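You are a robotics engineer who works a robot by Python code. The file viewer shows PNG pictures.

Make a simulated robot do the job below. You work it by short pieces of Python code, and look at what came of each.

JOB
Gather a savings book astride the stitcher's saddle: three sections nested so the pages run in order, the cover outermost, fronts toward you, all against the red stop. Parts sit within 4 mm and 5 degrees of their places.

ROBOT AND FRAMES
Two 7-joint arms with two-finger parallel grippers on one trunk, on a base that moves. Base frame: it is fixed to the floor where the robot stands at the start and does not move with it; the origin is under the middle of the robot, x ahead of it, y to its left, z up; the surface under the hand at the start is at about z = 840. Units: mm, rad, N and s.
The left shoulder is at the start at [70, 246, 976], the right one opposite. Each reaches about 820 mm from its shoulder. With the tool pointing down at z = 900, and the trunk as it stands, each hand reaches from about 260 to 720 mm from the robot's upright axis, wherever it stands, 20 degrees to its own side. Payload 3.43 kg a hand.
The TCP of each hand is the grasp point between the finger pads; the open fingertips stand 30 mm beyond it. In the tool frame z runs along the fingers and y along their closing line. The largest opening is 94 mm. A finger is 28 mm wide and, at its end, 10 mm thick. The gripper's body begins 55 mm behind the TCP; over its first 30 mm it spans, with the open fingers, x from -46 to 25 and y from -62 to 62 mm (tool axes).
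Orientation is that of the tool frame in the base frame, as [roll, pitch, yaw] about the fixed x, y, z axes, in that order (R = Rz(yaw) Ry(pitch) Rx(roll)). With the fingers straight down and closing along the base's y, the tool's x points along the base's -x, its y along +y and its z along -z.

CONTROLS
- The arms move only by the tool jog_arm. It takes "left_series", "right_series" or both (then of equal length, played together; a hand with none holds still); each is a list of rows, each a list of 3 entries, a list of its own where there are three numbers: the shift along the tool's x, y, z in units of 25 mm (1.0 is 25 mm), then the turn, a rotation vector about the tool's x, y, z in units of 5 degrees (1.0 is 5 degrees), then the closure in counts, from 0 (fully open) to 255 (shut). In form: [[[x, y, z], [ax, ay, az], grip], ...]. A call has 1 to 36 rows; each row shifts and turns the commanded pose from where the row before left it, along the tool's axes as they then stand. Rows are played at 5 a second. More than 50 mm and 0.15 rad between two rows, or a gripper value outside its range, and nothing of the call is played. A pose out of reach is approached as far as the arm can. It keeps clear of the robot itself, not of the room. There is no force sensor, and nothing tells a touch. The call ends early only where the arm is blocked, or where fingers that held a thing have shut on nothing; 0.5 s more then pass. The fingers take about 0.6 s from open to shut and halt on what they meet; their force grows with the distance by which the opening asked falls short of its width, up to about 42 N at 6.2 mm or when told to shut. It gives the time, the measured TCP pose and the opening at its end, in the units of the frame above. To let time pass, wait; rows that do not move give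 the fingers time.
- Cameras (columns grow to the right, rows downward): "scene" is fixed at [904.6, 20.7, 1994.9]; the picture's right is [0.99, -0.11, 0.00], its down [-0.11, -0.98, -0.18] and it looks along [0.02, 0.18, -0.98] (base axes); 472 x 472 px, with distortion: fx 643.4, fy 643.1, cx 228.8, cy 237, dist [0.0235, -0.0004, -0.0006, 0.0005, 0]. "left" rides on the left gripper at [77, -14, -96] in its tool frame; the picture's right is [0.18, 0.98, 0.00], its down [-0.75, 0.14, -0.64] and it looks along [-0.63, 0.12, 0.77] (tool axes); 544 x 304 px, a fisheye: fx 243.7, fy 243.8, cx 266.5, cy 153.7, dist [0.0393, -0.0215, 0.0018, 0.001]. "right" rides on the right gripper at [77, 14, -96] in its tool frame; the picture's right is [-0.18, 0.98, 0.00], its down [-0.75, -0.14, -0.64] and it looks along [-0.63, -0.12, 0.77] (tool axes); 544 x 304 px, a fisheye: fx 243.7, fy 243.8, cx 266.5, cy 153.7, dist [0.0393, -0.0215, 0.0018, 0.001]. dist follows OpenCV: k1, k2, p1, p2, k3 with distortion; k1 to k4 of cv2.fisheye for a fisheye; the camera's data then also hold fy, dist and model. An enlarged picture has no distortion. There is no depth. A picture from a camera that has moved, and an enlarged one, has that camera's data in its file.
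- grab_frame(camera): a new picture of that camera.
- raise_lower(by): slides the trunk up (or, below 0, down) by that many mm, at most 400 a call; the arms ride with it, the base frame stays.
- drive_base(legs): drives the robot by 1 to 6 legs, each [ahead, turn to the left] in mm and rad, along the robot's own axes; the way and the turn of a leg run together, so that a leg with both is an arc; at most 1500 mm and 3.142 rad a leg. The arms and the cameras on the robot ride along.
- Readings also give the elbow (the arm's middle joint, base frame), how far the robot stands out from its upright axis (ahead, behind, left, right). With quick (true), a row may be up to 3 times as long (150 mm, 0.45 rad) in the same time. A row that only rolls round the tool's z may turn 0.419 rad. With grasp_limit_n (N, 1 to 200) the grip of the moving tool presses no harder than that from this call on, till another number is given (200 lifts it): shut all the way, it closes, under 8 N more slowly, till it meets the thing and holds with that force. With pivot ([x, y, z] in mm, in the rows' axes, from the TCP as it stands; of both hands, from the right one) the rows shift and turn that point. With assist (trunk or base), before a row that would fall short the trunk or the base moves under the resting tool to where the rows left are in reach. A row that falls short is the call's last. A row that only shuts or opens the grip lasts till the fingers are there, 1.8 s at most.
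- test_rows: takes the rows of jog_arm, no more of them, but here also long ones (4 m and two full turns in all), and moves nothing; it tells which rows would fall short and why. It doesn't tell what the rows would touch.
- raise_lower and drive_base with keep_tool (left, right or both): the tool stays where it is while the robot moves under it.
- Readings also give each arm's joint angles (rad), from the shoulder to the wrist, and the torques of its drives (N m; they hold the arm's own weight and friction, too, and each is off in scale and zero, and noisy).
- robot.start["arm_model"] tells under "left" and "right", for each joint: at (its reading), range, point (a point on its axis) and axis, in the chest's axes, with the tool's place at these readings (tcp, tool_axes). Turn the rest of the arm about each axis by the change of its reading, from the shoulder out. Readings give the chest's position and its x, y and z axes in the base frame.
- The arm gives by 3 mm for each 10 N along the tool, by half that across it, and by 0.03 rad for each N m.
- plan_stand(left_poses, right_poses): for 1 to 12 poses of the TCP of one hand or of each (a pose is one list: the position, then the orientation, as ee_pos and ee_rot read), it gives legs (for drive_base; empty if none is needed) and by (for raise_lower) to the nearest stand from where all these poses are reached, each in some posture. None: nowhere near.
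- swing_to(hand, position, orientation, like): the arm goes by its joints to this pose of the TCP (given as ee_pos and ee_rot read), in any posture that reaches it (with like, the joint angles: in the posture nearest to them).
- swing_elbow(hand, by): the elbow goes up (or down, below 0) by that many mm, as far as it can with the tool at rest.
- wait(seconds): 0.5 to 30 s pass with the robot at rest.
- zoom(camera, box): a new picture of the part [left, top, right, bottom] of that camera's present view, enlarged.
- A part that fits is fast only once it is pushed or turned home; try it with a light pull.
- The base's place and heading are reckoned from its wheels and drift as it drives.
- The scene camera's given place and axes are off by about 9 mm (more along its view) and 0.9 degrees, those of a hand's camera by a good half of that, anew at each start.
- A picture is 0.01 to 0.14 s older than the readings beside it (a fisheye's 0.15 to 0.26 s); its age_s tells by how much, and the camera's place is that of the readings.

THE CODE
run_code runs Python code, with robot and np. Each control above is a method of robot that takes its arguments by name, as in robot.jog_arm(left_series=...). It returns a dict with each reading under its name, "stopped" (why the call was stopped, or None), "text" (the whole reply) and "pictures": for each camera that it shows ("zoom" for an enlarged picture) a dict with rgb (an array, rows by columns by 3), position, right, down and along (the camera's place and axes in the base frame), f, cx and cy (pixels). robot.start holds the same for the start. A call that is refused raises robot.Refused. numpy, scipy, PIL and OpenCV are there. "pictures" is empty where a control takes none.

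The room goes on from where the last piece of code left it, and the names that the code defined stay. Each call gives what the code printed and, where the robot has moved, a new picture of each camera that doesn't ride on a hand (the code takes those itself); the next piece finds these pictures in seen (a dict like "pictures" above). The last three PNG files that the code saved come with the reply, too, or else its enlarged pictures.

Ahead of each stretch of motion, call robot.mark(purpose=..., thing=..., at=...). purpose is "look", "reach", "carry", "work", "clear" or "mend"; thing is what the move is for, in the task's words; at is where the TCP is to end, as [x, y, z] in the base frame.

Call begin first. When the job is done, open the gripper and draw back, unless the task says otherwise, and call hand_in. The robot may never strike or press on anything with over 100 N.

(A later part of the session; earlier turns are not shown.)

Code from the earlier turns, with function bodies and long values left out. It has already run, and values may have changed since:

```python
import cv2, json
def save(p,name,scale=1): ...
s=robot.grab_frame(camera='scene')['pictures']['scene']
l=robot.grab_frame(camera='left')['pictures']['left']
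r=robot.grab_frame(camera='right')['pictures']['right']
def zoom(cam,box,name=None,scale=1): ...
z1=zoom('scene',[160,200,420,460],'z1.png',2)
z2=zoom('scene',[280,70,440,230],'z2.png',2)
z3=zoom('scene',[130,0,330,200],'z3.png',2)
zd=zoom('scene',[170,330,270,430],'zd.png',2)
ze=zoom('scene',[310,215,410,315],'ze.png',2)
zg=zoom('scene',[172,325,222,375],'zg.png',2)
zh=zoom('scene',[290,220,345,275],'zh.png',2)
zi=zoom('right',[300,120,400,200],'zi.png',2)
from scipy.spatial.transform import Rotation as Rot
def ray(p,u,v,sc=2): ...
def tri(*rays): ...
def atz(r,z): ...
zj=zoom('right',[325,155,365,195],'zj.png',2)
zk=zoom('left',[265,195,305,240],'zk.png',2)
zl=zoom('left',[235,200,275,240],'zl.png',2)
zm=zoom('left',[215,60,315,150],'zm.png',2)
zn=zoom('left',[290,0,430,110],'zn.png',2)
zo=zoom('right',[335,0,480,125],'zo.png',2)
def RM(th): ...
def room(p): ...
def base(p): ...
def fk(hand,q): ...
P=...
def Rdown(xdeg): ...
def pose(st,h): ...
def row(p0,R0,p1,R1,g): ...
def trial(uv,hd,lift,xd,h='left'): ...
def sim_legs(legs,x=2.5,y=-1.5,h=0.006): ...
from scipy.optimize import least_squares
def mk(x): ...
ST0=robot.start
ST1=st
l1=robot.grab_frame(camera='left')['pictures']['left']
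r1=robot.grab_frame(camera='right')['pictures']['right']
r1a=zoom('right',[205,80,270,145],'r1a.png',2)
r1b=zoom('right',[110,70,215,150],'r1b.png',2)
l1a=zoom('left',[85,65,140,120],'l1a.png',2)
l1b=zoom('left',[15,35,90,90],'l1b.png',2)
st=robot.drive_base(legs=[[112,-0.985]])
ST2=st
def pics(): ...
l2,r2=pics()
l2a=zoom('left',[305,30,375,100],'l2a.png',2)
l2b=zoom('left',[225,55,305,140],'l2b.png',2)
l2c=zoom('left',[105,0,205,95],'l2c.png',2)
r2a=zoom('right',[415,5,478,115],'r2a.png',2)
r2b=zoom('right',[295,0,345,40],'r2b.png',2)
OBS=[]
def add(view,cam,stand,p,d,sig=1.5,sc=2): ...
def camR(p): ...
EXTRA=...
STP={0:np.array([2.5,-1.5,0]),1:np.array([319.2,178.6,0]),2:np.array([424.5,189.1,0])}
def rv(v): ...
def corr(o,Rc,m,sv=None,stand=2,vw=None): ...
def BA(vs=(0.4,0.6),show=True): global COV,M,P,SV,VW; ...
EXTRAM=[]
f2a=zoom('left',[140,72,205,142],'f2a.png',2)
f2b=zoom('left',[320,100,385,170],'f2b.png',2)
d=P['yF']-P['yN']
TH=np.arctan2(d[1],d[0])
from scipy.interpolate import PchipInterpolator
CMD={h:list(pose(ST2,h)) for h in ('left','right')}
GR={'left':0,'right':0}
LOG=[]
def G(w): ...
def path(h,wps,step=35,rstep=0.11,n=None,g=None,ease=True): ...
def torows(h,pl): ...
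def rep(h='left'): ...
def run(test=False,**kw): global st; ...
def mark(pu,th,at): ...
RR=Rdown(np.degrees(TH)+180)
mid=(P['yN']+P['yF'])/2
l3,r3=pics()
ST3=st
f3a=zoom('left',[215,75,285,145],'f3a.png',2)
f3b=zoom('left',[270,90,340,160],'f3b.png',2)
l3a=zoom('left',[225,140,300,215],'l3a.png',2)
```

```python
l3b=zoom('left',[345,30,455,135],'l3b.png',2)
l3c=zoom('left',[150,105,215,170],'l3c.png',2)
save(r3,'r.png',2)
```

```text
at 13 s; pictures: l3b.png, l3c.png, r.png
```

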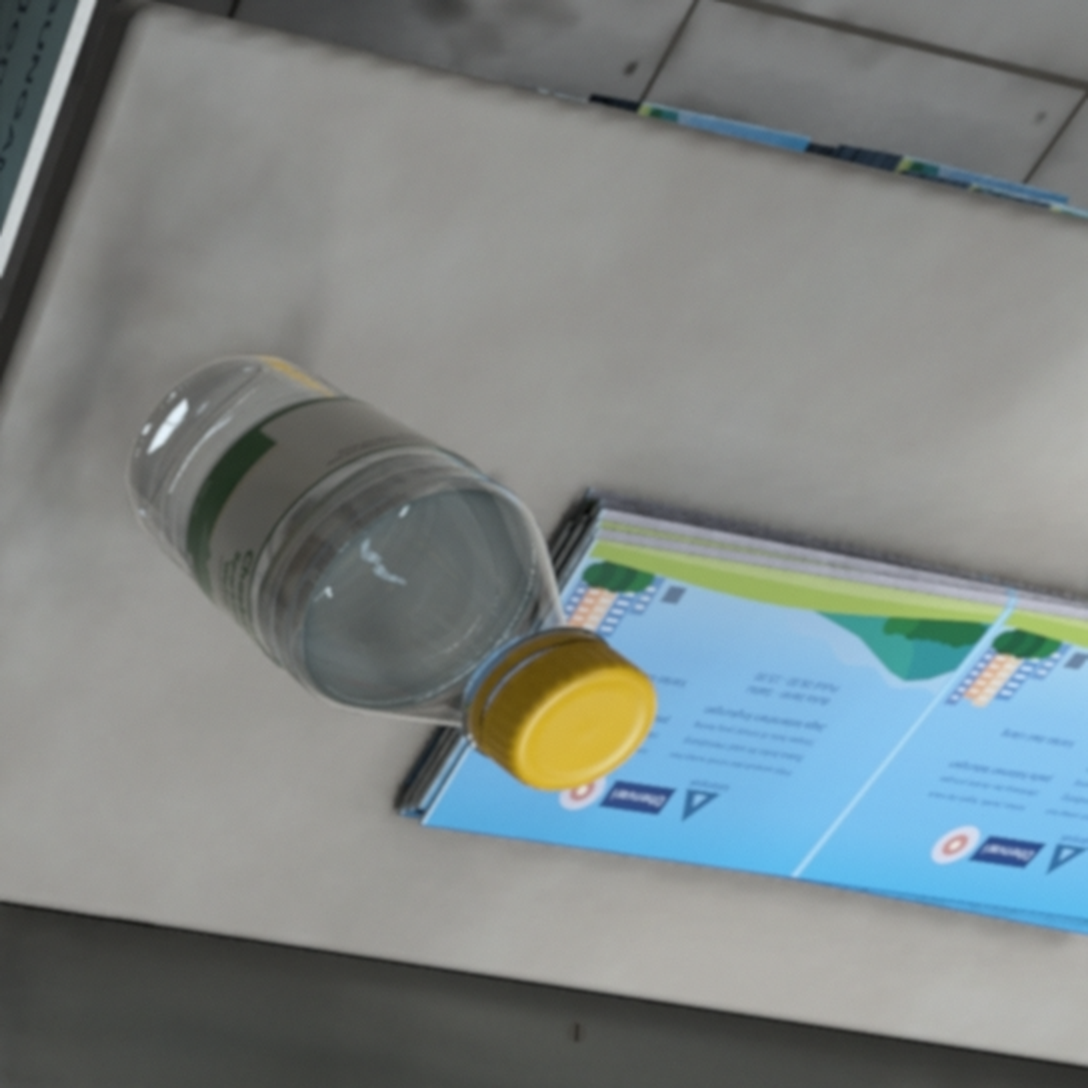

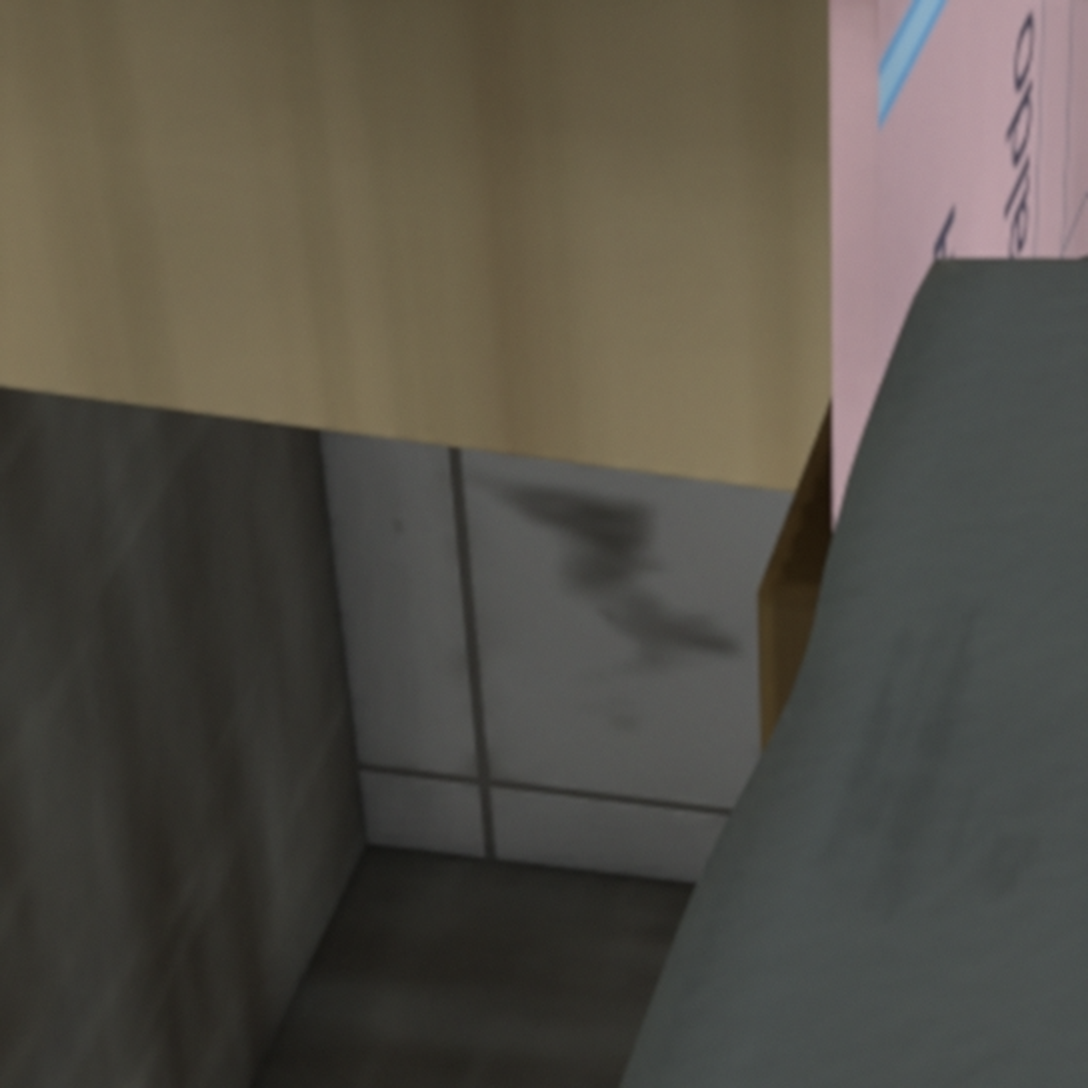

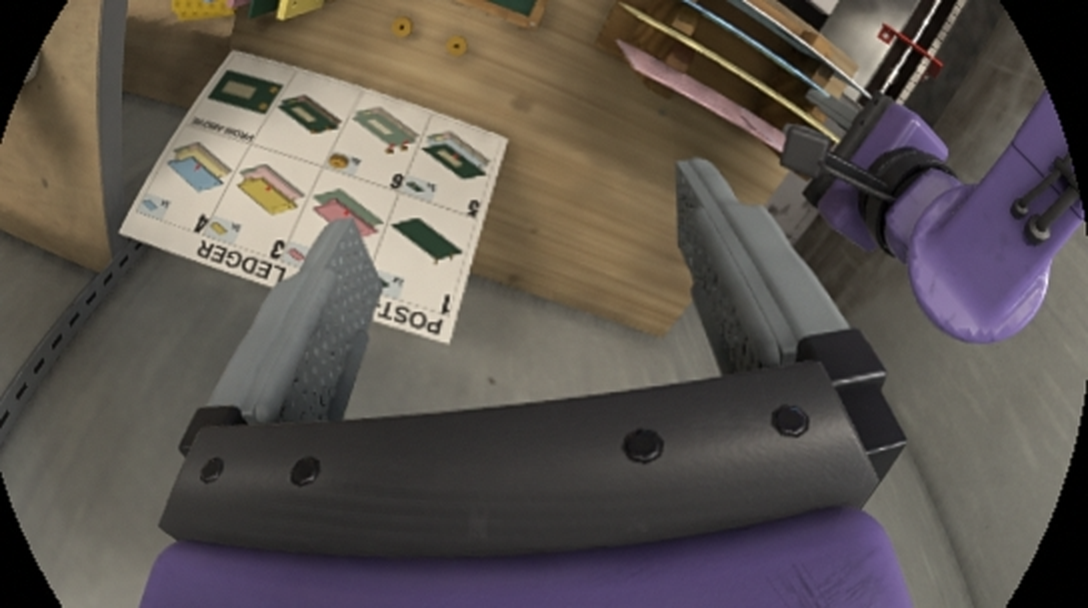

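```python
def mount(h):
    sg=1 if h=='left' else -1
    a=np.radians(10.59)*sg;t=np.radians(40)
    rt=np.array([np.sin(a),np.cos(a),0]);al=np.array([-np.cos(a)*np.sin(t),np.sin(a)*np.sin(t),np.cos(t)])
    return np.array([77,-14.4*sg,-96.]),np.stack([rt,np.cross(al,rt),al],1)
def toolpose(p,h='left'):
    pm,Rm=mount(h);R=camR(p)@Rm.T;return p['position']-R@pm,R
def dcam(p,u,v,sc=2): return camR(p).T@ray(p,u,v,sc)[1]
def tray(p,u,v,h='left',MM=None,sc=2):
    o,Rc=corr(*mount(h),(MM or M)[h]);return o,Rc@dcam(p,u,v,sc)
FO={'seam':[(f2a,556,207,-1,93.9),(f3a,362,262,-1,25.8),(f2b,666,237,1,93.9),(f3b,508,207,1,25.8)],
    'tip':[(f2a,658,226,-1,93.9),(f3a,463,281,-1,25.8),(f2b,583,225,1,93.9),(f3b,418,192,1,25.8)],
    'rail':[(f2a,388,597,-1,93.9),(f3a,408,705,-1,25.8),(f2b,843,663,1,93.9),(f3b,510,632,1,25.8)],
    'far':[(f2a,696,872,-1,93.9),(f2b,294,798,1,93.9)]}
FD={k:[(dcam(p,u,v),sg,w) for p,u,v,sg,w in L] for k,L in FO.items()}
ML=mount('left')
def fing(MM,show=False):
    o,Rc=corr(*ML,MM['left']);r=[];X={}
    for k,L in FD.items():
        rs=[]
        for dc,sg,w in L:
            S=np.array([1,sg,1]);rs.append((o*S-[0,w/2,0],(Rc@dc)*S))
        X[k],e=tri(*rs)
        for oo,d in rs: r+=list(np.cross(X[k]-oo,d)/0.2)
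        if show: print(k,X[k],e.round(2).tolist())
    return r,X
_=fing(M,True)
add('L2','left',2,f2b,dict(fp=(237,112),t5=(209,387)))
add('L2','left',2,l2b,dict(t6=(680,890)))
add('L3','left',2,l3a,dict(yF=(230,995),bF=(645,707),c1=(630,582)))
add('L3','left',2,l3b,dict(t2=(1086,90),cap=(585,724),lg2=(956,845),scr2=(577,1032)))
add('L3','left',2,l3c,dict(t7=(485,780),rc=(366,845)))
add('L1','left',1,l1a,dict(t7=(574,989),rc=(496,1042)));add('R1','right',1,r1b,dict(t7=(941,929),rc=(905,968)))
add('S','scene',2,z3,dict(scr2=(302,277)));add('S','scene',2,s,dict(lg2=(258.5,144),cap=(395.5,404.5)),sig=1)
add('R0','right',0,zo,dict(lg2=(1006,700),scr2=(871,860)));add('L0','left',0,zk,dict(cap=(142,187)),sig=3)
EXTRAM=[lambda MM:fing(MM)[0]]
BA();_=fing(M,True)
for stt,p in ((ST2,l2),(ST3,l3)):
    a,Ra=toolpose(p);b,Rb=pose(stt,'left');print(room(a),room(b),Rot.from_matrix(Ra@Rb.T).as_rotvec()*1000)
print(room(CMD['left'][0]),room(Rot.from_matrix(toolpose(l3)[1]@CMD['left'][1].T).as_rotvec()*1000))
```

```text
seam [12.9  8.1 33.3] [4.26, 0.52, 0.6, 4.26]
tip [12.9  4.4 33.2] [4.13, 0.49, 0.58, 4.15]
rail [12.7  4.2  3.7] [4.35, 0.56, 0.69, 4.32]
far [-33.6  15.7  55.7] [0.51, 0.51]
rms 7.460105579780153 [('S', 'pN', np.float64(3.7)), ('S', 'yNb', np.float64(3.5)), ('S', 'c1', np.float64(2.9)), ('S', 'ts2', np.float64(3.9)), ('L2', 'yF', np.float64(4.8)), ('L2', 'pF', np.float64(3.3)), ('L2', 'yNb', np.float64(3.9)), ('L2', 'bNb', np.float64(6.7)), ('L2', 'pt', np.float64(4.5)), ('L2', 'c1', np.float64(3.5)), ('R2', 'yF', np.float64(4.6)), ('R2', 'pF', np.float64(3.8)), ('R2', 'bolt', np.float64(3.6)), ('R2', 'sN', np.float64(4.7)), ('R2', 'sA', np.float64(2.9)), ('R2', 'br', np.float64(4.1)), ('R1', 'bF', np.float64(2.9)), ('R1', 'yF', np.float64(2.7)), ('R1', 'pF', np.float64(4.1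)), ('R1', 'sA', np.float64(2.9)), ('L1', 'yF', np.float64(2.6)), ('L1', 'sA', np.float64(4.0)), ('L1', 'pt', np.float64(2.6)), ('L1', 'scr', np.float64(3.3)), ('L0', 'sN', np.float64(2.9)), ('L0', 'sA', np.float64(3.0)), ('L0', 'pt', np.float64(4.4)), ('L0', 't1', np.float64(4.7)), ('L0', 't2', np.float64(32.6)), ('L0', 't3', np.float64(3.6)), ('L0', 't4', np.float64(2.8)), ('R0', 't1', np.float64(7.4)), ('R0', 't2', np.float64(30.1)), ('R0', 't3', np.float64(10.5)), ('R0', 't4', np.float64(8.7)), ('R0', 'yNb', np.float64(2.7)), ('R0', 'bNb', np.float64(2.7)), ('L3', 'yF', np.float64(3.8)), ('L3', 'c1', np.float64(3.5)), ('L3', 't2', np.float64(57.0)), ('L3', 'cap', np.float64(8.9)), ('L3', 'lg2', np.float64(9.7)), ('L3', 'scr2', np.float64(9.0)), ('R1', 't7', np.float64(4.2)), ('R1', 'rc', np.float64(7.2)), ('S', 'scr2', np.float64(3.2)), ('S', 'lg2', np.float64(4.1)), ('S', 'cap', np.float64(3.1)), ('R0', 'lg2', np.float64(13.1)), ('R0', 'scr2', np.float64(11.3)), ('L0', 'cap', np.float64(8.9))]
left [  4.2 -29.9  25.   24.5  -1.6  -4.6] [0.2 1.4 1.7 1.  1.2 1.1]
right [-26.1 -11.5  10.2  15.1  -5.6  -2.8] [1.  1.4 1.7 1.  1.4 1.4]
scene [-11.6 -27.7   5.1 -33.5 -17.5 -13.3] [1.5 1.1 2.6 1.  1.3 1.6]
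{0: array([-48.1,  26.3, -11. ]), 1: array([-34.9,  52.5,  10.3]), 2: None}
{'L0': array([-0.3,  1.2,  1.7,  5.2, -1. ,  0.7]), 'L1': array([-0.3,  0.3, -0.2,  0.7,  2.2, -0.7]), 'L2': array([ 1.9, -0.8,  3.2,  0.5, -4.7, -2.2]), 'L3': array([ -1.7,  -0.6,  -5.5, -10.2,  -2. ,   3.3]), 'R0': array([ 0.2, -1.2,  0.9,  4.3,  1.8, -0.9]), 'R1': array([ 0.3, -0.2, -0.5, -1.3, -1.9,  0.6]), 'R2': array([ 0. ,  1.1, -0.6, -2.3,  0.2,  0.3])}
b1 [716.  103.   70.9] [ 2.8  3.6 10.6]
b2 [724.1 241.3 137.4] [ 2.7  4.6 10.5]
b3 [718.5 378.9 264.8] [2.6 5.8 9.8]
bF [1011.8 -459.8  951.2] [0.7 0.6 2. ]
bN [ 667.2 -461.4  951.2] [1.  0.6 2. ]
bNb [ 665.2 -454.1  827.2] [1.1 0.6 2.1]
bolt [1153.2 -274.3  651.8] [1.  1.  2.3]
br [1147.  -285.1  637.9] [1.  0.9 2.3]
c0 [1214.4 -417.9  708.5] [1.1 1.  2.3]
c1 [1226.3 -419.5  713.2] [1.  1.  2.2]
cap [ 863.4 -220.8  841.8] [1.2 0.7 2. ]
fp [1362.8 -417.   572.8] [1.7 1.3 3.1]
lg2 [944.8 146.1 627.9] [1.7 2.1 2.9]
pF [1017.8 -540.4 1035.8] [0.8 0.6 2. ]
pN [ 673.  -543.  1035.9] [0.9 0.6 2. ]
pNb [ 671.1 -535.   914.1] [0.9 0.6 2.4]
pt [1171.5 -420.3  655.3] [1.1 0.9 2.3]
rc [ 1977.4 -1032.8  -158.4] [6.9 2.5 7.3]
sA [1225.9 -258.8  747. ] [1.  1.  2.2]
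sF [1315.2 -258.9  656.1] [1.4 1.3 2.7]
sN [1132.2 -258.8  653.4] [1.  0.9 2.3]
scr [1093.3 -367.3  577.8] [1.2 0.9 2.5]
scr2 [1090.2  101.   574.3] [1.5 2.  3. ]
t1 [615.4  28.4  -3.3] [2.4 1.9 2. ]
t2 [630.8 371.4  35.1] [2.4 2.1 1.9]
t3 [ 899.3 -270.8   -4.7] [2.4 1.4 2. ]
t4 [904.1  25.3  -3.6] [2.4 1.6 2. ]
t7 [1932.6 -976.7 -166.9] [6.3 2.4 7.1]
ts [ 585.6 -575.3  783.1] [1.2 1.5 3.8]
ts2 [ 586.  -420.3  776.3] [1.6 0.9 2.8]
wF [1015.8 -421.4  905.2] [0.8 0.6 2.1]
wFb [1015.4 -419.6  776.1] [0.9 0.7 2.2]
wN [ 670.4 -422.6  905.2] [1.  0.6 2.1]
yF [1008.1 -498.   996. ] [0.7 0.5 1.9]
yN [ 663.4 -500.2  995.6] [0.9 0.6 2. ]
yNb [ 661.9 -495.4  869.7] [1.  0.6 2. ]
seam [32.9  4.3 55.4] [0.39, 0.16, 0.34, 0.11]
tip [33.   0.9 55.3] [0.27, 0.16, 0.27, 0.21]
rail [33.1  0.4 27.6] [0.37, 0.23, 0.29, 0.52]
far [ 4.1  1.7 57.8] [0.28, 0.28]
[ 897.3 -352.1 1406.8] [ 897.  -352.  1406.5] [ 0.1 -0.  -3.2]
[ 848.2 -498.3 1139.3] [ 849.  -498.  1141.5] [ 0.9 -0.9 -0.4]
[ 846.2 -496.9 1140.6] [ 2.8 -0.2 -3. ]
at 13 s; pictures: none, as the robot has not moved
```

```python
OBS=[o for o in OBS if not(o['view']=='L3' and o['n']=='t2')]
EXTRAM=[]
BA()
for k,L in FO.items():
    print(k,[ (atz(tray(p,u,v),30 if k!='rail' else 0),sg*w/2) for p,u,v,sg,w in L])
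for p in (f2a,f2b,f3a,f3b): print(p['f'],p['cx'],p['cy'])
```

```text
rms 0.7660856239526076 []
left [-2.5  3.9 10.3  7.9  5.   9.7] [1.2 1.5 1.7 1.2 2.2 2.6]
right [ 0.3  6.1 -1.4 -2.3  2.8  3.5] [1.2 1.7 1.9 1.1 2.3 2.7]
scene [ -5.  -22.6  12.9 -20.6  -6.2 -10.1] [1.5 1.5 2.6 1.1 1.5 3.3]
{0: array([ 4.8,  0. , 14.7]), 1: array([ 2.8,  2.2, 10.7]), 2: None}
{'L0': array([-0. , -0.1, -0.1,  0. ,  0.1,  0.1]), 'L1': array([-0.2,  0.1, -0.3,  0.1,  1.6, -0.3]), 'L2': array([ 0.1, -0.5,  0.4, -0.3,  0.2,  1.1]), 'L3': array([-0.1,  0.2, -0.2,  0.3, -1.4, -0.9]), 'R0': array([ 0. ,  0.1, -0.1, -0.1, -0.2, -0.1]), 'R1': array([ 0.2, -0.1,  0.1, -0. ,  0.2,  0.2]), 'R2': array([-0. ,  0.2,  0.1,  0.1, -0. , -0.2])}
b1 [762.2  53.2 163.7] [ 3.4  4.  10.4]
b2 [768.4 187.1 219.3] [ 3.4  5.1 10.4]
b3 [761.5 322.9 331.9] [3.5 6.2 9.8]
bF [1014.6 -464.8 1015.6] [0.8 1.1 2.3]
bN [ 693.3 -464.3 1015.6] [1.1 1.2 2.3]
bNb [ 693.3 -460.2  902.8] [1.2 1.2 2.4]
bolt [1149.8 -292.   745. ] [1.3 1.4 2.9]
br [1144.5 -301.9  732.1] [1.3 1.4 2.9]
c0 [1206.6 -425.7  794.9] [1.2 1.4 2.8]
c1 [1215.5 -425.6  802.7] [1.1 1.4 2.7]
cap [ 879.5 -245.1  919.9] [1.4 1.3 2.4]
fp [1349.5 -425.5  666.7] [1.8 1.8 3.4]
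lg2 [962.2 102.1 722.1] [2.4 2.6 3.3]
pF [1018.5 -540.  1095.3] [0.8 1.  2.2]
pN [ 697.1 -539.6 1095.2] [1.1 1.1 2.2]
pNb [ 697.3 -532.8  983.1] [1.2 1.1 2.6]
pt [1165.8 -425.4  749.9] [1.2 1.3 2.8]
rc [1903.4 -969.7   15.5] [6.6 3.8 7.6]
sA [1215.9 -278.1  833.6] [1.3 1.6 2.7]
sF [1302.1 -278.2  747.2] [1.7 1.8 3.2]
sN [1130.6 -277.8  746.3] [1.3 1.4 2.8]
scr [1095.  -376.2  678.1] [1.3 1.2 3. ]
scr2 [1094.8   56.6  678.5] [2.3 2.4 3.5]
t1 [689.2 -10.8  -0. ] [3.1 2.7 2. ]
t2 [688.7 294.2  -0.3] [3.6 3.4 2. ]
t3 [ 984.2 -315.4    0.3] [3.2 1.6 2. ]
t4 [984.  -11.9   0.2] [3.4 2.1 2. ]
t7 [1862.2 -917.6    9.5] [6.1 3.7 7.4]
ts [ 619.5 -569.3  858. ] [1.5 1.7 3.8]
ts2 [ 620.  -431.6  858.8] [1.7 1.4 3. ]
wF [1018.7 -428.7  975.1] [0.8 1.1 2.4]
wFb [1019.  -425.2  860.6] [1.  1.1 2.6]
wN [ 697.3 -428.3  975.1] [1.1 1.2 2.5]
yF [1010.5 -500.8 1055.6] [0.7 1.  2.2]
yN [ 689.1 -500.4 1055.5] [1.1 1.1 2.2]
yNb [ 689.6 -496.6  942.3] [1.2 1.1 2.4]
seam [(array([ 10.4, -56.1,  30. ]), -46.95), (array([ 10. , -19.3,  30. ]), -12.9), (array([ 9.4, 54.4, 30. ]), 46.95), (array([ 9.7, 17.6, 30. ]), 12.9)]
tip [(array([ 10.3, -52.4,  30. ]), -46.95), (array([  9.9, -15.7,  30. ]), -12.9), (array([ 9.3, 50.9, 30. ]), 46.95), (array([ 9.7, 14.2, 30. ]), 12.9)]
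rail [(array([ 10.9, -52. ,   0. ]), -46.95), (array([ 10.7, -15.5,   0. ]), -12.9), (array([ 9.9, 49.8,  0. ]), 46.95), (array([10.4, 13.5,  0. ]), 12.9)]
far [(array([-19.1, -52.6,  30. ]), -46.95), (array([-20.3,  50.4,  30. ]), 46.95)]
1643.3 966.4 623.8
1736.1 -383.7 418.2
1801.9 400.3 608.5
1801.9 -26.4 495.0
at 13 s; pictures: none, as the robot has not moved
```

```python
def fres(MM):
    r,X=fing(MM);return r+[(X['tip'][0]+X['far'][0])/1.5,(X['tip'][2]-30)/3,(X['tip'][2]-X['far'][2])/0.7]
EXTRAM=[fres]
EXTRA.append(lambda P:[P['t7'][2]/3])
BA();_=fing(M,True)
r3a=zoom('right',[385,25,435,80],'r3a.png',2)
```

```text
rms 0.7708705207683646 []
left [-0.9  2.4 12.5 10.1  9.1  3.6] [0.2 1.1 1.3 1.  1.1 1. ]
right [ 1.2  5.7  1.4 -0.8  6.7 -2.8] [0.8 1.3 1.4 1.  1.3 1.3]
scene [ -3.5 -24.4  15.1 -21.6  -9.2 -17.6] [1.3 1.1 2.2 1.1 1.3 1.5]
{0: array([ 3.8, -3.9, 15.6]), 1: array([-0.8,  2.3, 10.7]), 2: None}
{'L0': array([-0. , -0.1,  0. , -0.1, -0.1,  0.1]), 'L1': array([-0.3,  0. , -0.3,  0.1,  1.7, -0.4]), 'L2': array([-0.3, -0.4,  0.2, -0.3,  0.5,  1. ]), 'L3': array([ 0.5,  0.1,  0. ,  0.6, -1.5, -1.1]), 'R0': array([ 0. ,  0.1, -0.1,  0.1, -0.2, -0.1]), 'R1': array([ 0.3, -0. ,  0.1, -0. ,  0.1,  0.2]), 'R2': array([-0.2,  0.2,  0. , -0. ,  0.1, -0. ])}
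b1 [756.4  54.9 160.1] [ 2.6  3.6 10.3]
b2 [761.7 188.8 215.8] [ 2.3  4.7 10.2]
b3 [753.9 324.5 328.4] [2.2 5.8 9.7]
bF [1015.8 -461.8 1011.4] [0.6 0.5 1.7]
bN [ 693.8 -463.9 1011.4] [0.8 0.5 1.7]
bNb [ 693.6 -459.8  898.6] [0.9 0.6 1.9]
bolt [1149.5 -287.6  739.9] [0.9 0.8 2. ]
br [1144.2 -297.6  726.9] [0.9 0.8 2. ]
c0 [1207.4 -421.2  790. ] [1.  0.8 2. ]
c1 [1216.6 -421.2  797.4] [0.9 0.8 1.9]
cap [ 878.  -242.7  916.1] [0.8 0.7 1.8]
fp [1350.  -419.7  661.9] [1.6 1.1 2.7]
lg2 [958.1 106.1 717.2] [1.4 2.  2.7]
pF [1020.4 -537.2 1091.3] [0.7 0.5 1.7]
pN [ 698.4 -539.4 1091.3] [0.7 0.5 1.7]
pNb [ 698.4 -532.6  979. ] [0.8 0.6 2.1]
pt [1166.5 -421.1  744.8] [1.  0.8 2. ]
rc [1910.2 -963.7    5.8] [5.1 2.2 4.9]
sA [1216.  -273.1  828.3] [0.9 0.9 1.9]
sF [1301.9 -272.6  742.1] [1.3 1.1 2.4]
sN [1130.1 -273.5  741.1] [0.9 0.8 2. ]
scr [1095.  -372.4  673. ] [1.1 0.8 2.2]
scr2 [1091.5   61.5  673.1] [1.2 1.9 2.8]
t1 [682.9 -10.1  -0.1] [2.2 2.  2. ]
t2 [679.9 294.2  -0.3] [2.3 2.4 2. ]
t3 [ 979.6 -311.4    0.2] [2.2 1.5 2. ]
t4 [976.9  -8.7   0.1] [2.1 1.7 2. ]
t7 [1868.3 -911.6   -0.1] [3.4 2.1 2.7]
ts [ 620.3 -569.7  853.5] [1.  1.4 3.4]
ts2 [ 619.8 -431.7  854.7] [1.4 0.8 2.5]
wF [1019.6 -425.7  970.8] [0.7 0.5 1.9]
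wFb [1019.6 -422.1  856.1] [0.8 0.6 1.9]
wN [ 697.5 -427.9  970.8] [0.8 0.5 1.9]
yF [1012.  -498.  1051.7] [0.6 0.5 1.7]
yN [ 690.  -500.2 1051.6] [0.7 0.5 1.7]
yNb [ 690.2 -496.3  938.2] [0.8 0.6 1.8]
seam [14.4  4.2 24. ] [0.08, 0.02, 0.05, 0.02]
tip [14.4  0.9 23.8] [0.09, 0.03, 0.07, 0.11]
rail [14.3  0.7 -2.8] [0.11, 0.11, 0.14, 0.02]
far [-13.4   1.   24.6] [0.14, 0.14]
at 13 s; pictures: r3a.png
```

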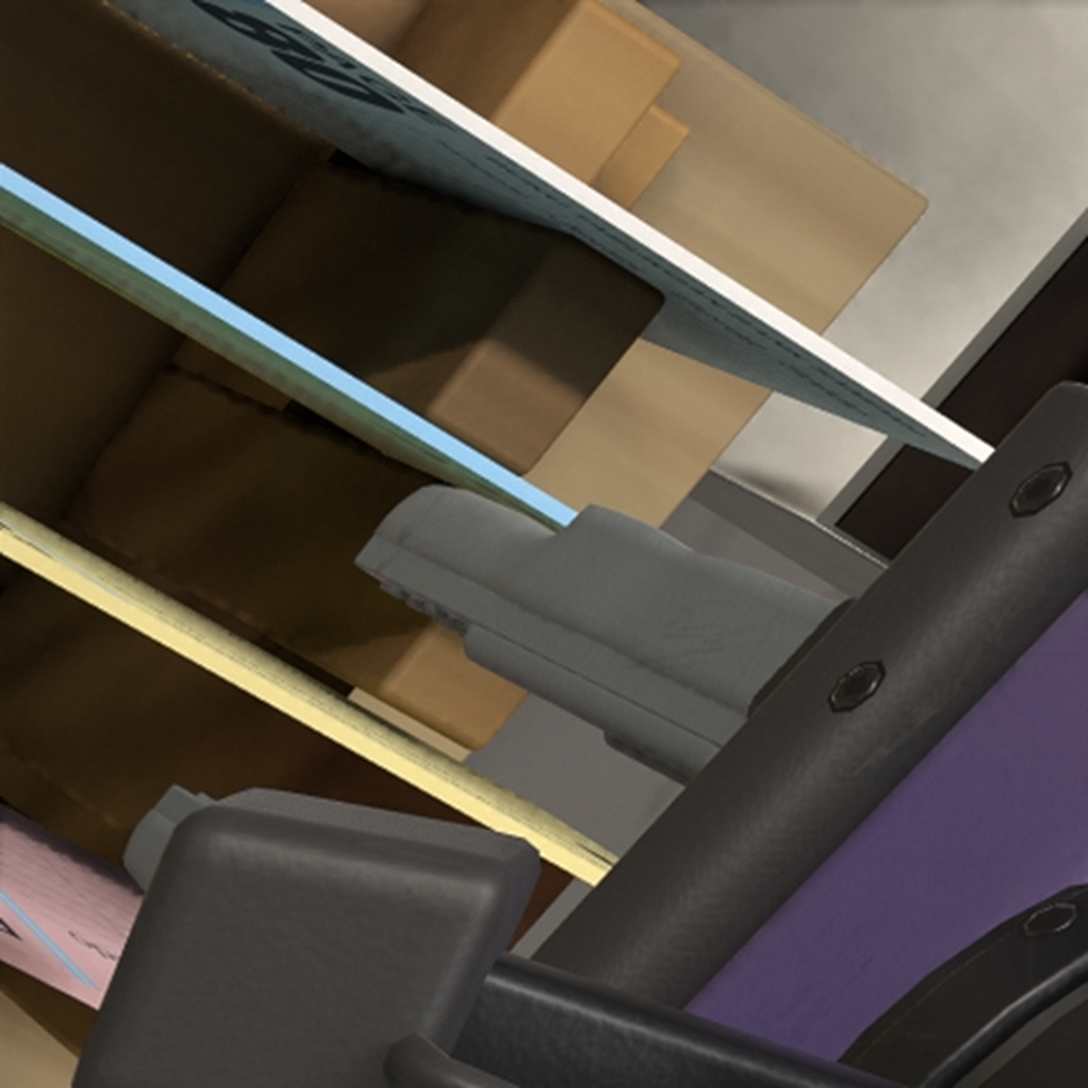

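```python
d=P['yF']-P['yN'];TH=np.arctan2(d[1],d[0]);print(np.degrees(TH))
RR=Rdown(np.degrees(TH)+180);RS=Rdown(np.degrees(TH)+270)
def campose(p,cam,vw=None): return corr(np.array(p['position'],float),camR(p),M[cam],None,2,vw)
def wray(p,cam,u,v,vw=None,sc=2):
    o,Rc=campose(p,cam,vw);return o,Rc@dcam(p,u,v,sc)
def proj(p,cam,X,vw=None,sc=2):
    o,Rc=campose(p,cam,vw);x=Rc.T@(np.array(X,float)-o)
    K=np.array([[p['f'],0,p['cx']],[0,p.get('fy',p['f']),p['cy']],[0,0,1.]])
    if p.get('model')=='fisheye': uv=cv2.fisheye.projectPoints(x.reshape(1,1,3),np.zeros(3),np.zeros(3),K,np.array(p['dist'],float))[0][0,0]
    elif p.get('model')=='radial': uv=cv2.projectPoints(x.reshape(1,1,3),np.zeros(3),np.zeros(3),K,np.array(p['dist'],float))[0][0,0]
    else: uv=(K@x/x[2])[:2]
    return (uv+0.5)*sc-0.5
tp,tR=toolpose(l3);tp=tp+VW['L3'][:3];tR=rv(VW['L3'][3:]/1000)@tR
for y in (13.8,-13.8): print(proj(r3a,'right',tp+tR@[14.4,y,23.8],VW['R2']),proj(r3a,'right',tp+tR@[14.4,y,29.8],VW['R2']))
print(r3a['position']-r2['position'])
TIP=24.0
def rebase(h,p,R): CMD[h]=[np.array(p,float),R]
rebase('left',tp,tR)
mid=(P['yN']+P['yF'])/2
gp=mid+base([0,1.3,TIP-10]);print(room(gp),room(tp))
mark('reach','the innermost section (page 33)',gp)
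run(left=path('left',[(gp,RR)],step=25))
l4,r4=pics();print(room(toolpose(l4)[0]-gp))
l4a=zoom('left',[225,70,335,180],'l4a.png',2)
r4a=zoom('right',[355,15,405,65],'r4a.png',2)
```

```text
34.10438959588609
[354.4 574.9] [329.2 562. ]
[177.1 796. ] [155.2 781. ]
[ 0.   0.4 -0.7]
[ 847.5 -503.8 1065.6] [ 845.1 -504.4 1139.3]
left t 14.5 room [ 844.5 -501.9 1065.6] err [-3.   1.8 -0. ] rot err mrad [ 3.6  1.  -0.6] w 25.8 q [2.51, -0.213, 0.22, 1.33, 0.428, -1.363, 1.653] chest z 1155.7
[-2.1  0.8  0.2]
at 14 s; pictures: scene, r.png, l4a.png, r4a.png
```

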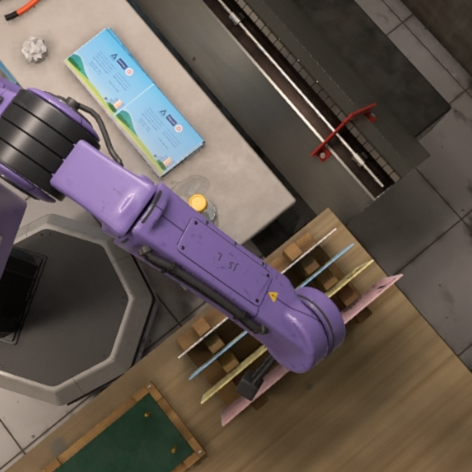

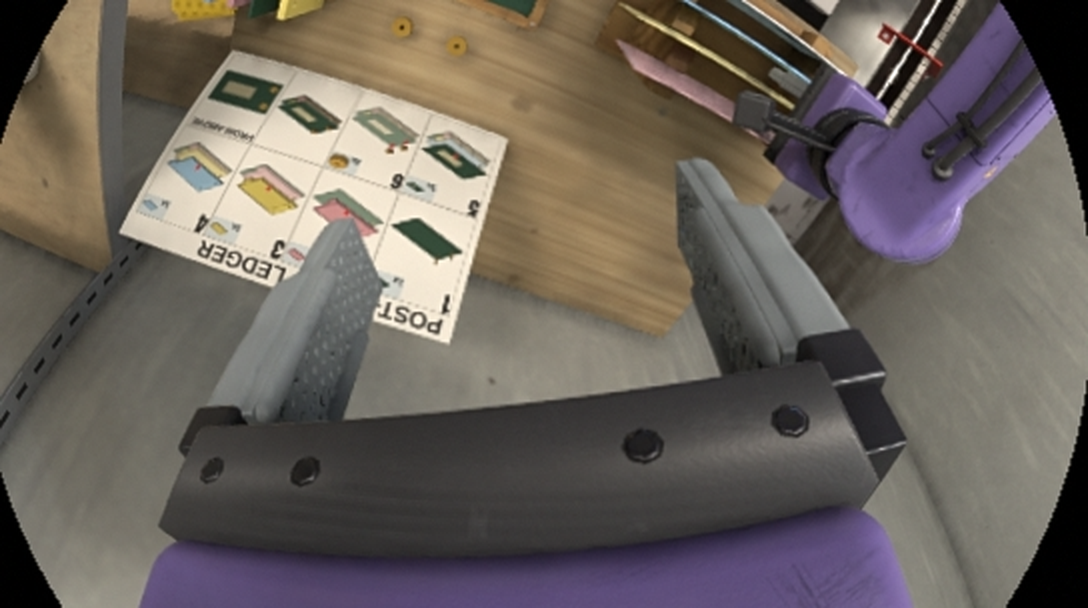

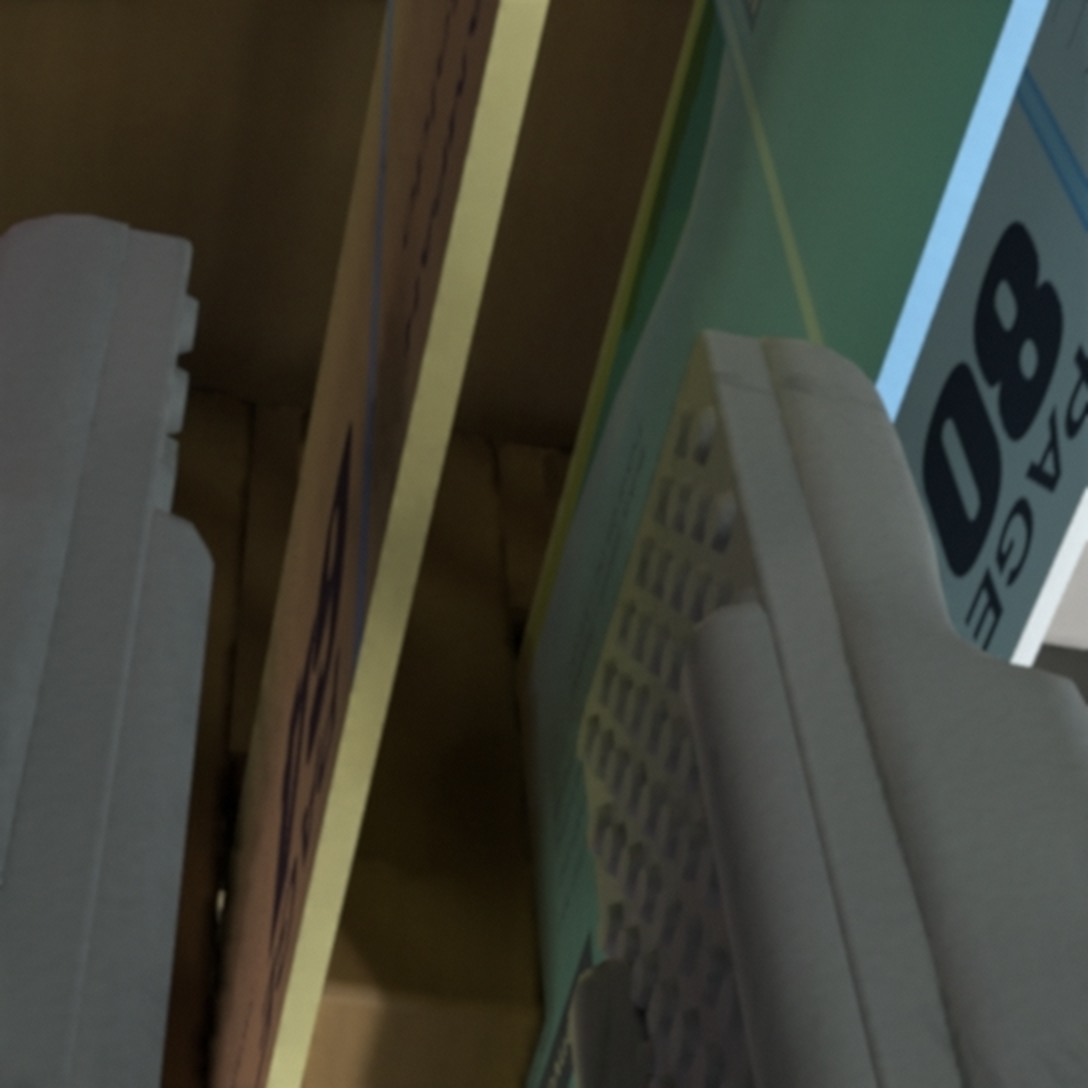

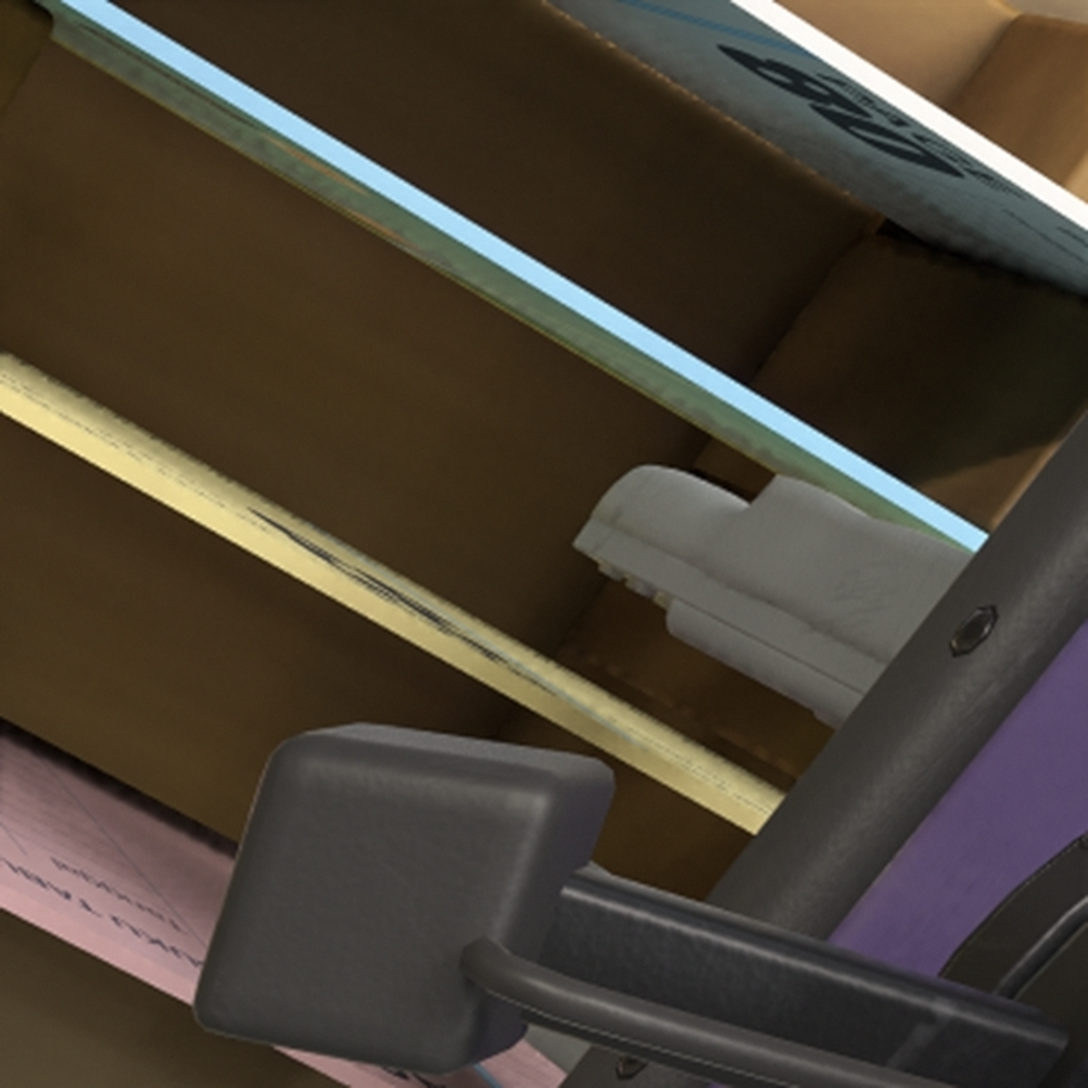

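```python
def hold(h,g,n=1): return [(CMD[h][0],CMD[h][1],g)]*n
run(left=hold('left',255),grasp_limit_n=4)
l5,r5=pics();print(room(toolpose(l5)[0]-gp))
l5a=zoom('left',[225,70,335,180],'l5a.png',2)
r5a=zoom('right',[295,0,345,40],'r5a.png',2)
```

```text
left t 16.2 room [ 843.3 -502.2 1068. ] err [-4.1  1.5  2.4] rot err mrad [-5.6  4.  -2.6] w 0.8 q [2.515, -0.211, 0.22, 1.339, 0.426, -1.351, 1.646] chest z 1155.7
[-3.   2.   1.3]
at 16 s; pictures: scene, r.png, l5a.png, r5a.png
```

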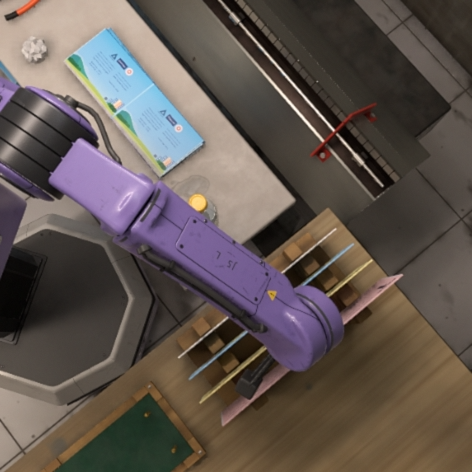

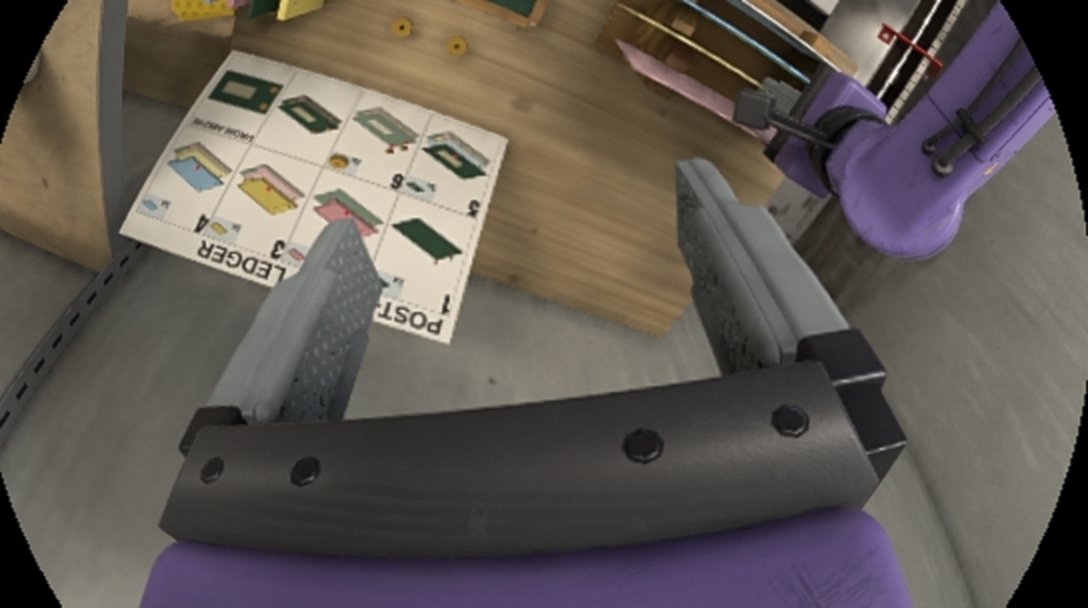

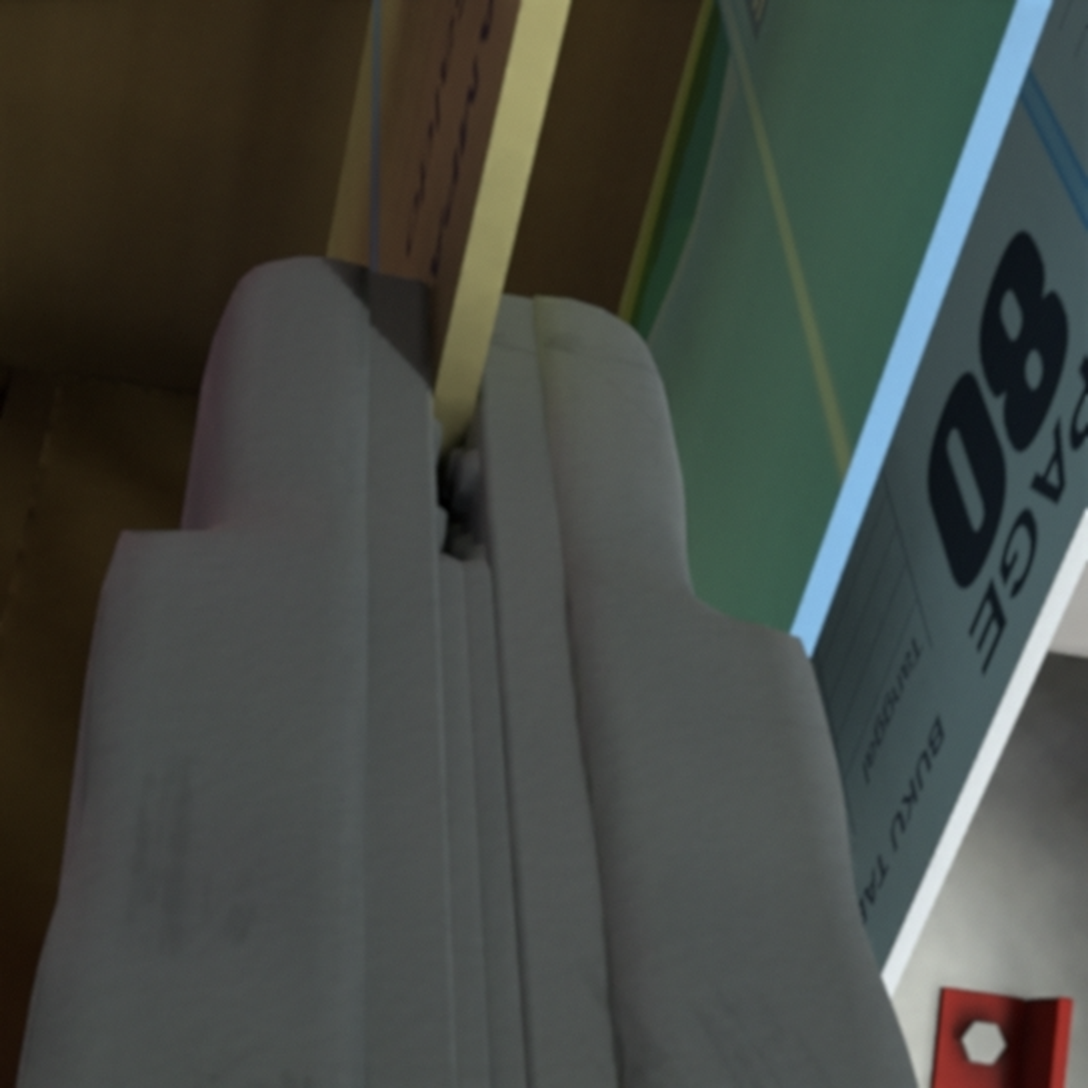

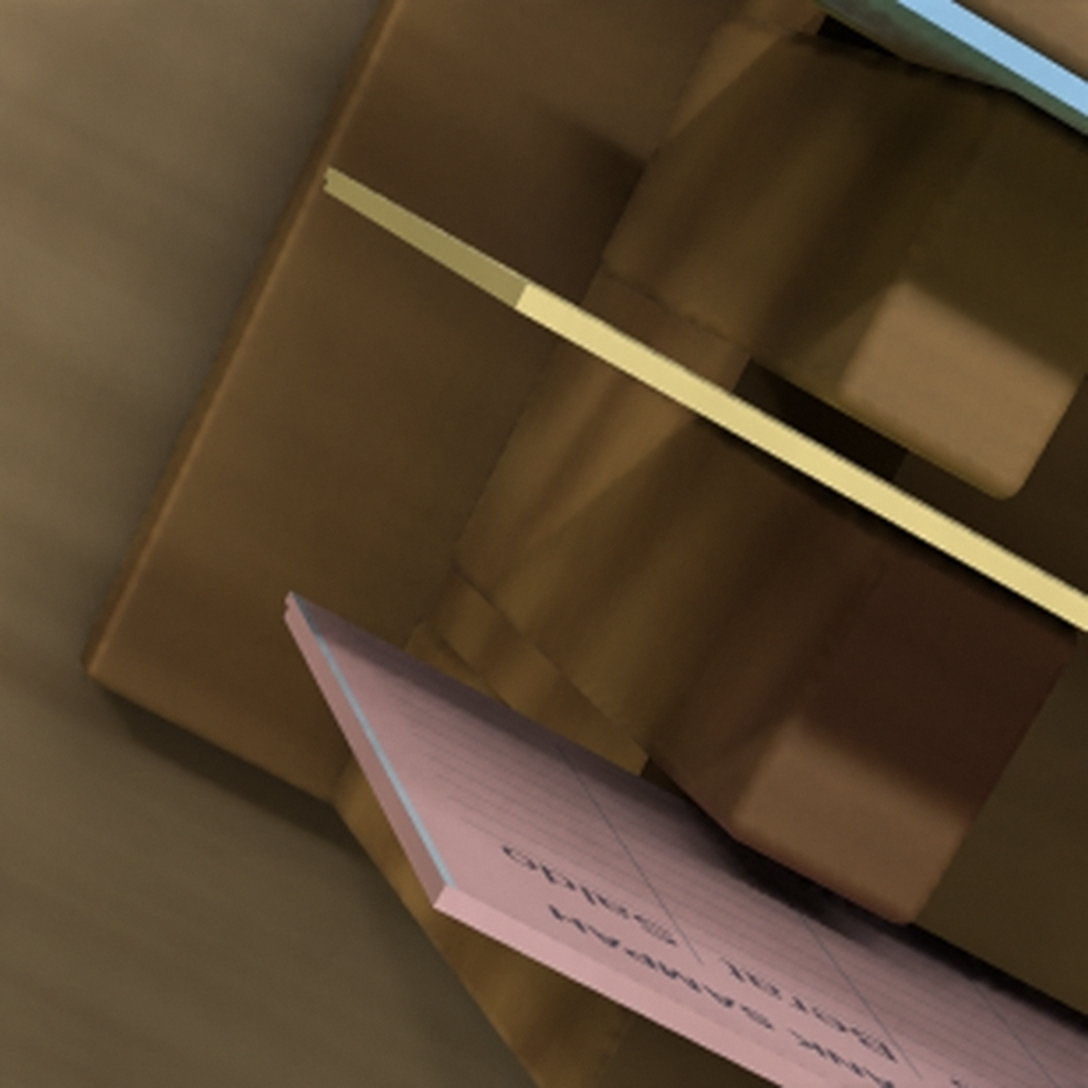

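```python
for k in ('c0','c1','sA','sN','sF','pt','scr','scr2','fp'): print(k,room(P[k]))
mark('carry','the innermost section (page 33)',base([1214,-118,850]))
run(left=path('left',[(gp+[0,0,92],RR)],step=22))
l6,r6=pics();print(room(toolpose(l6)[0]-CMD['left'][0]))
l6a=zoom('left',[235,0,345,130],'l6a.png',2)
r6a=zoom('right',[300,0,350,45],'r6a.png',2)
```

```text
c0 [1204.4 -429.7  790. ]
c1 [1213.6 -429.7  797.4]
sA [1214.  -281.7  828.3]
sN [1128.2 -281.4  741.1]
sF [1300.  -281.8  742.1]
pt [1163.5 -429.3  744.8]
scr [1092.4 -380.1  673. ]
scr2 [1091.9   53.9  673.1]
fp [1347.  -429.2  661.9]
left t 17.9 room [ 844.1 -501.5 1161. ] err [-3.4  2.3  3.4] rot err mrad [-5.6  4.  -2.6] w 0.8 q [2.592, -0.178, 0.243, 1.18, 0.524, -1.655, 1.775] chest z 1155.7
[-1.6  2.9  1.6]
at 18 s; pictures: scene, r.png, l6a.png, r6a.png
```

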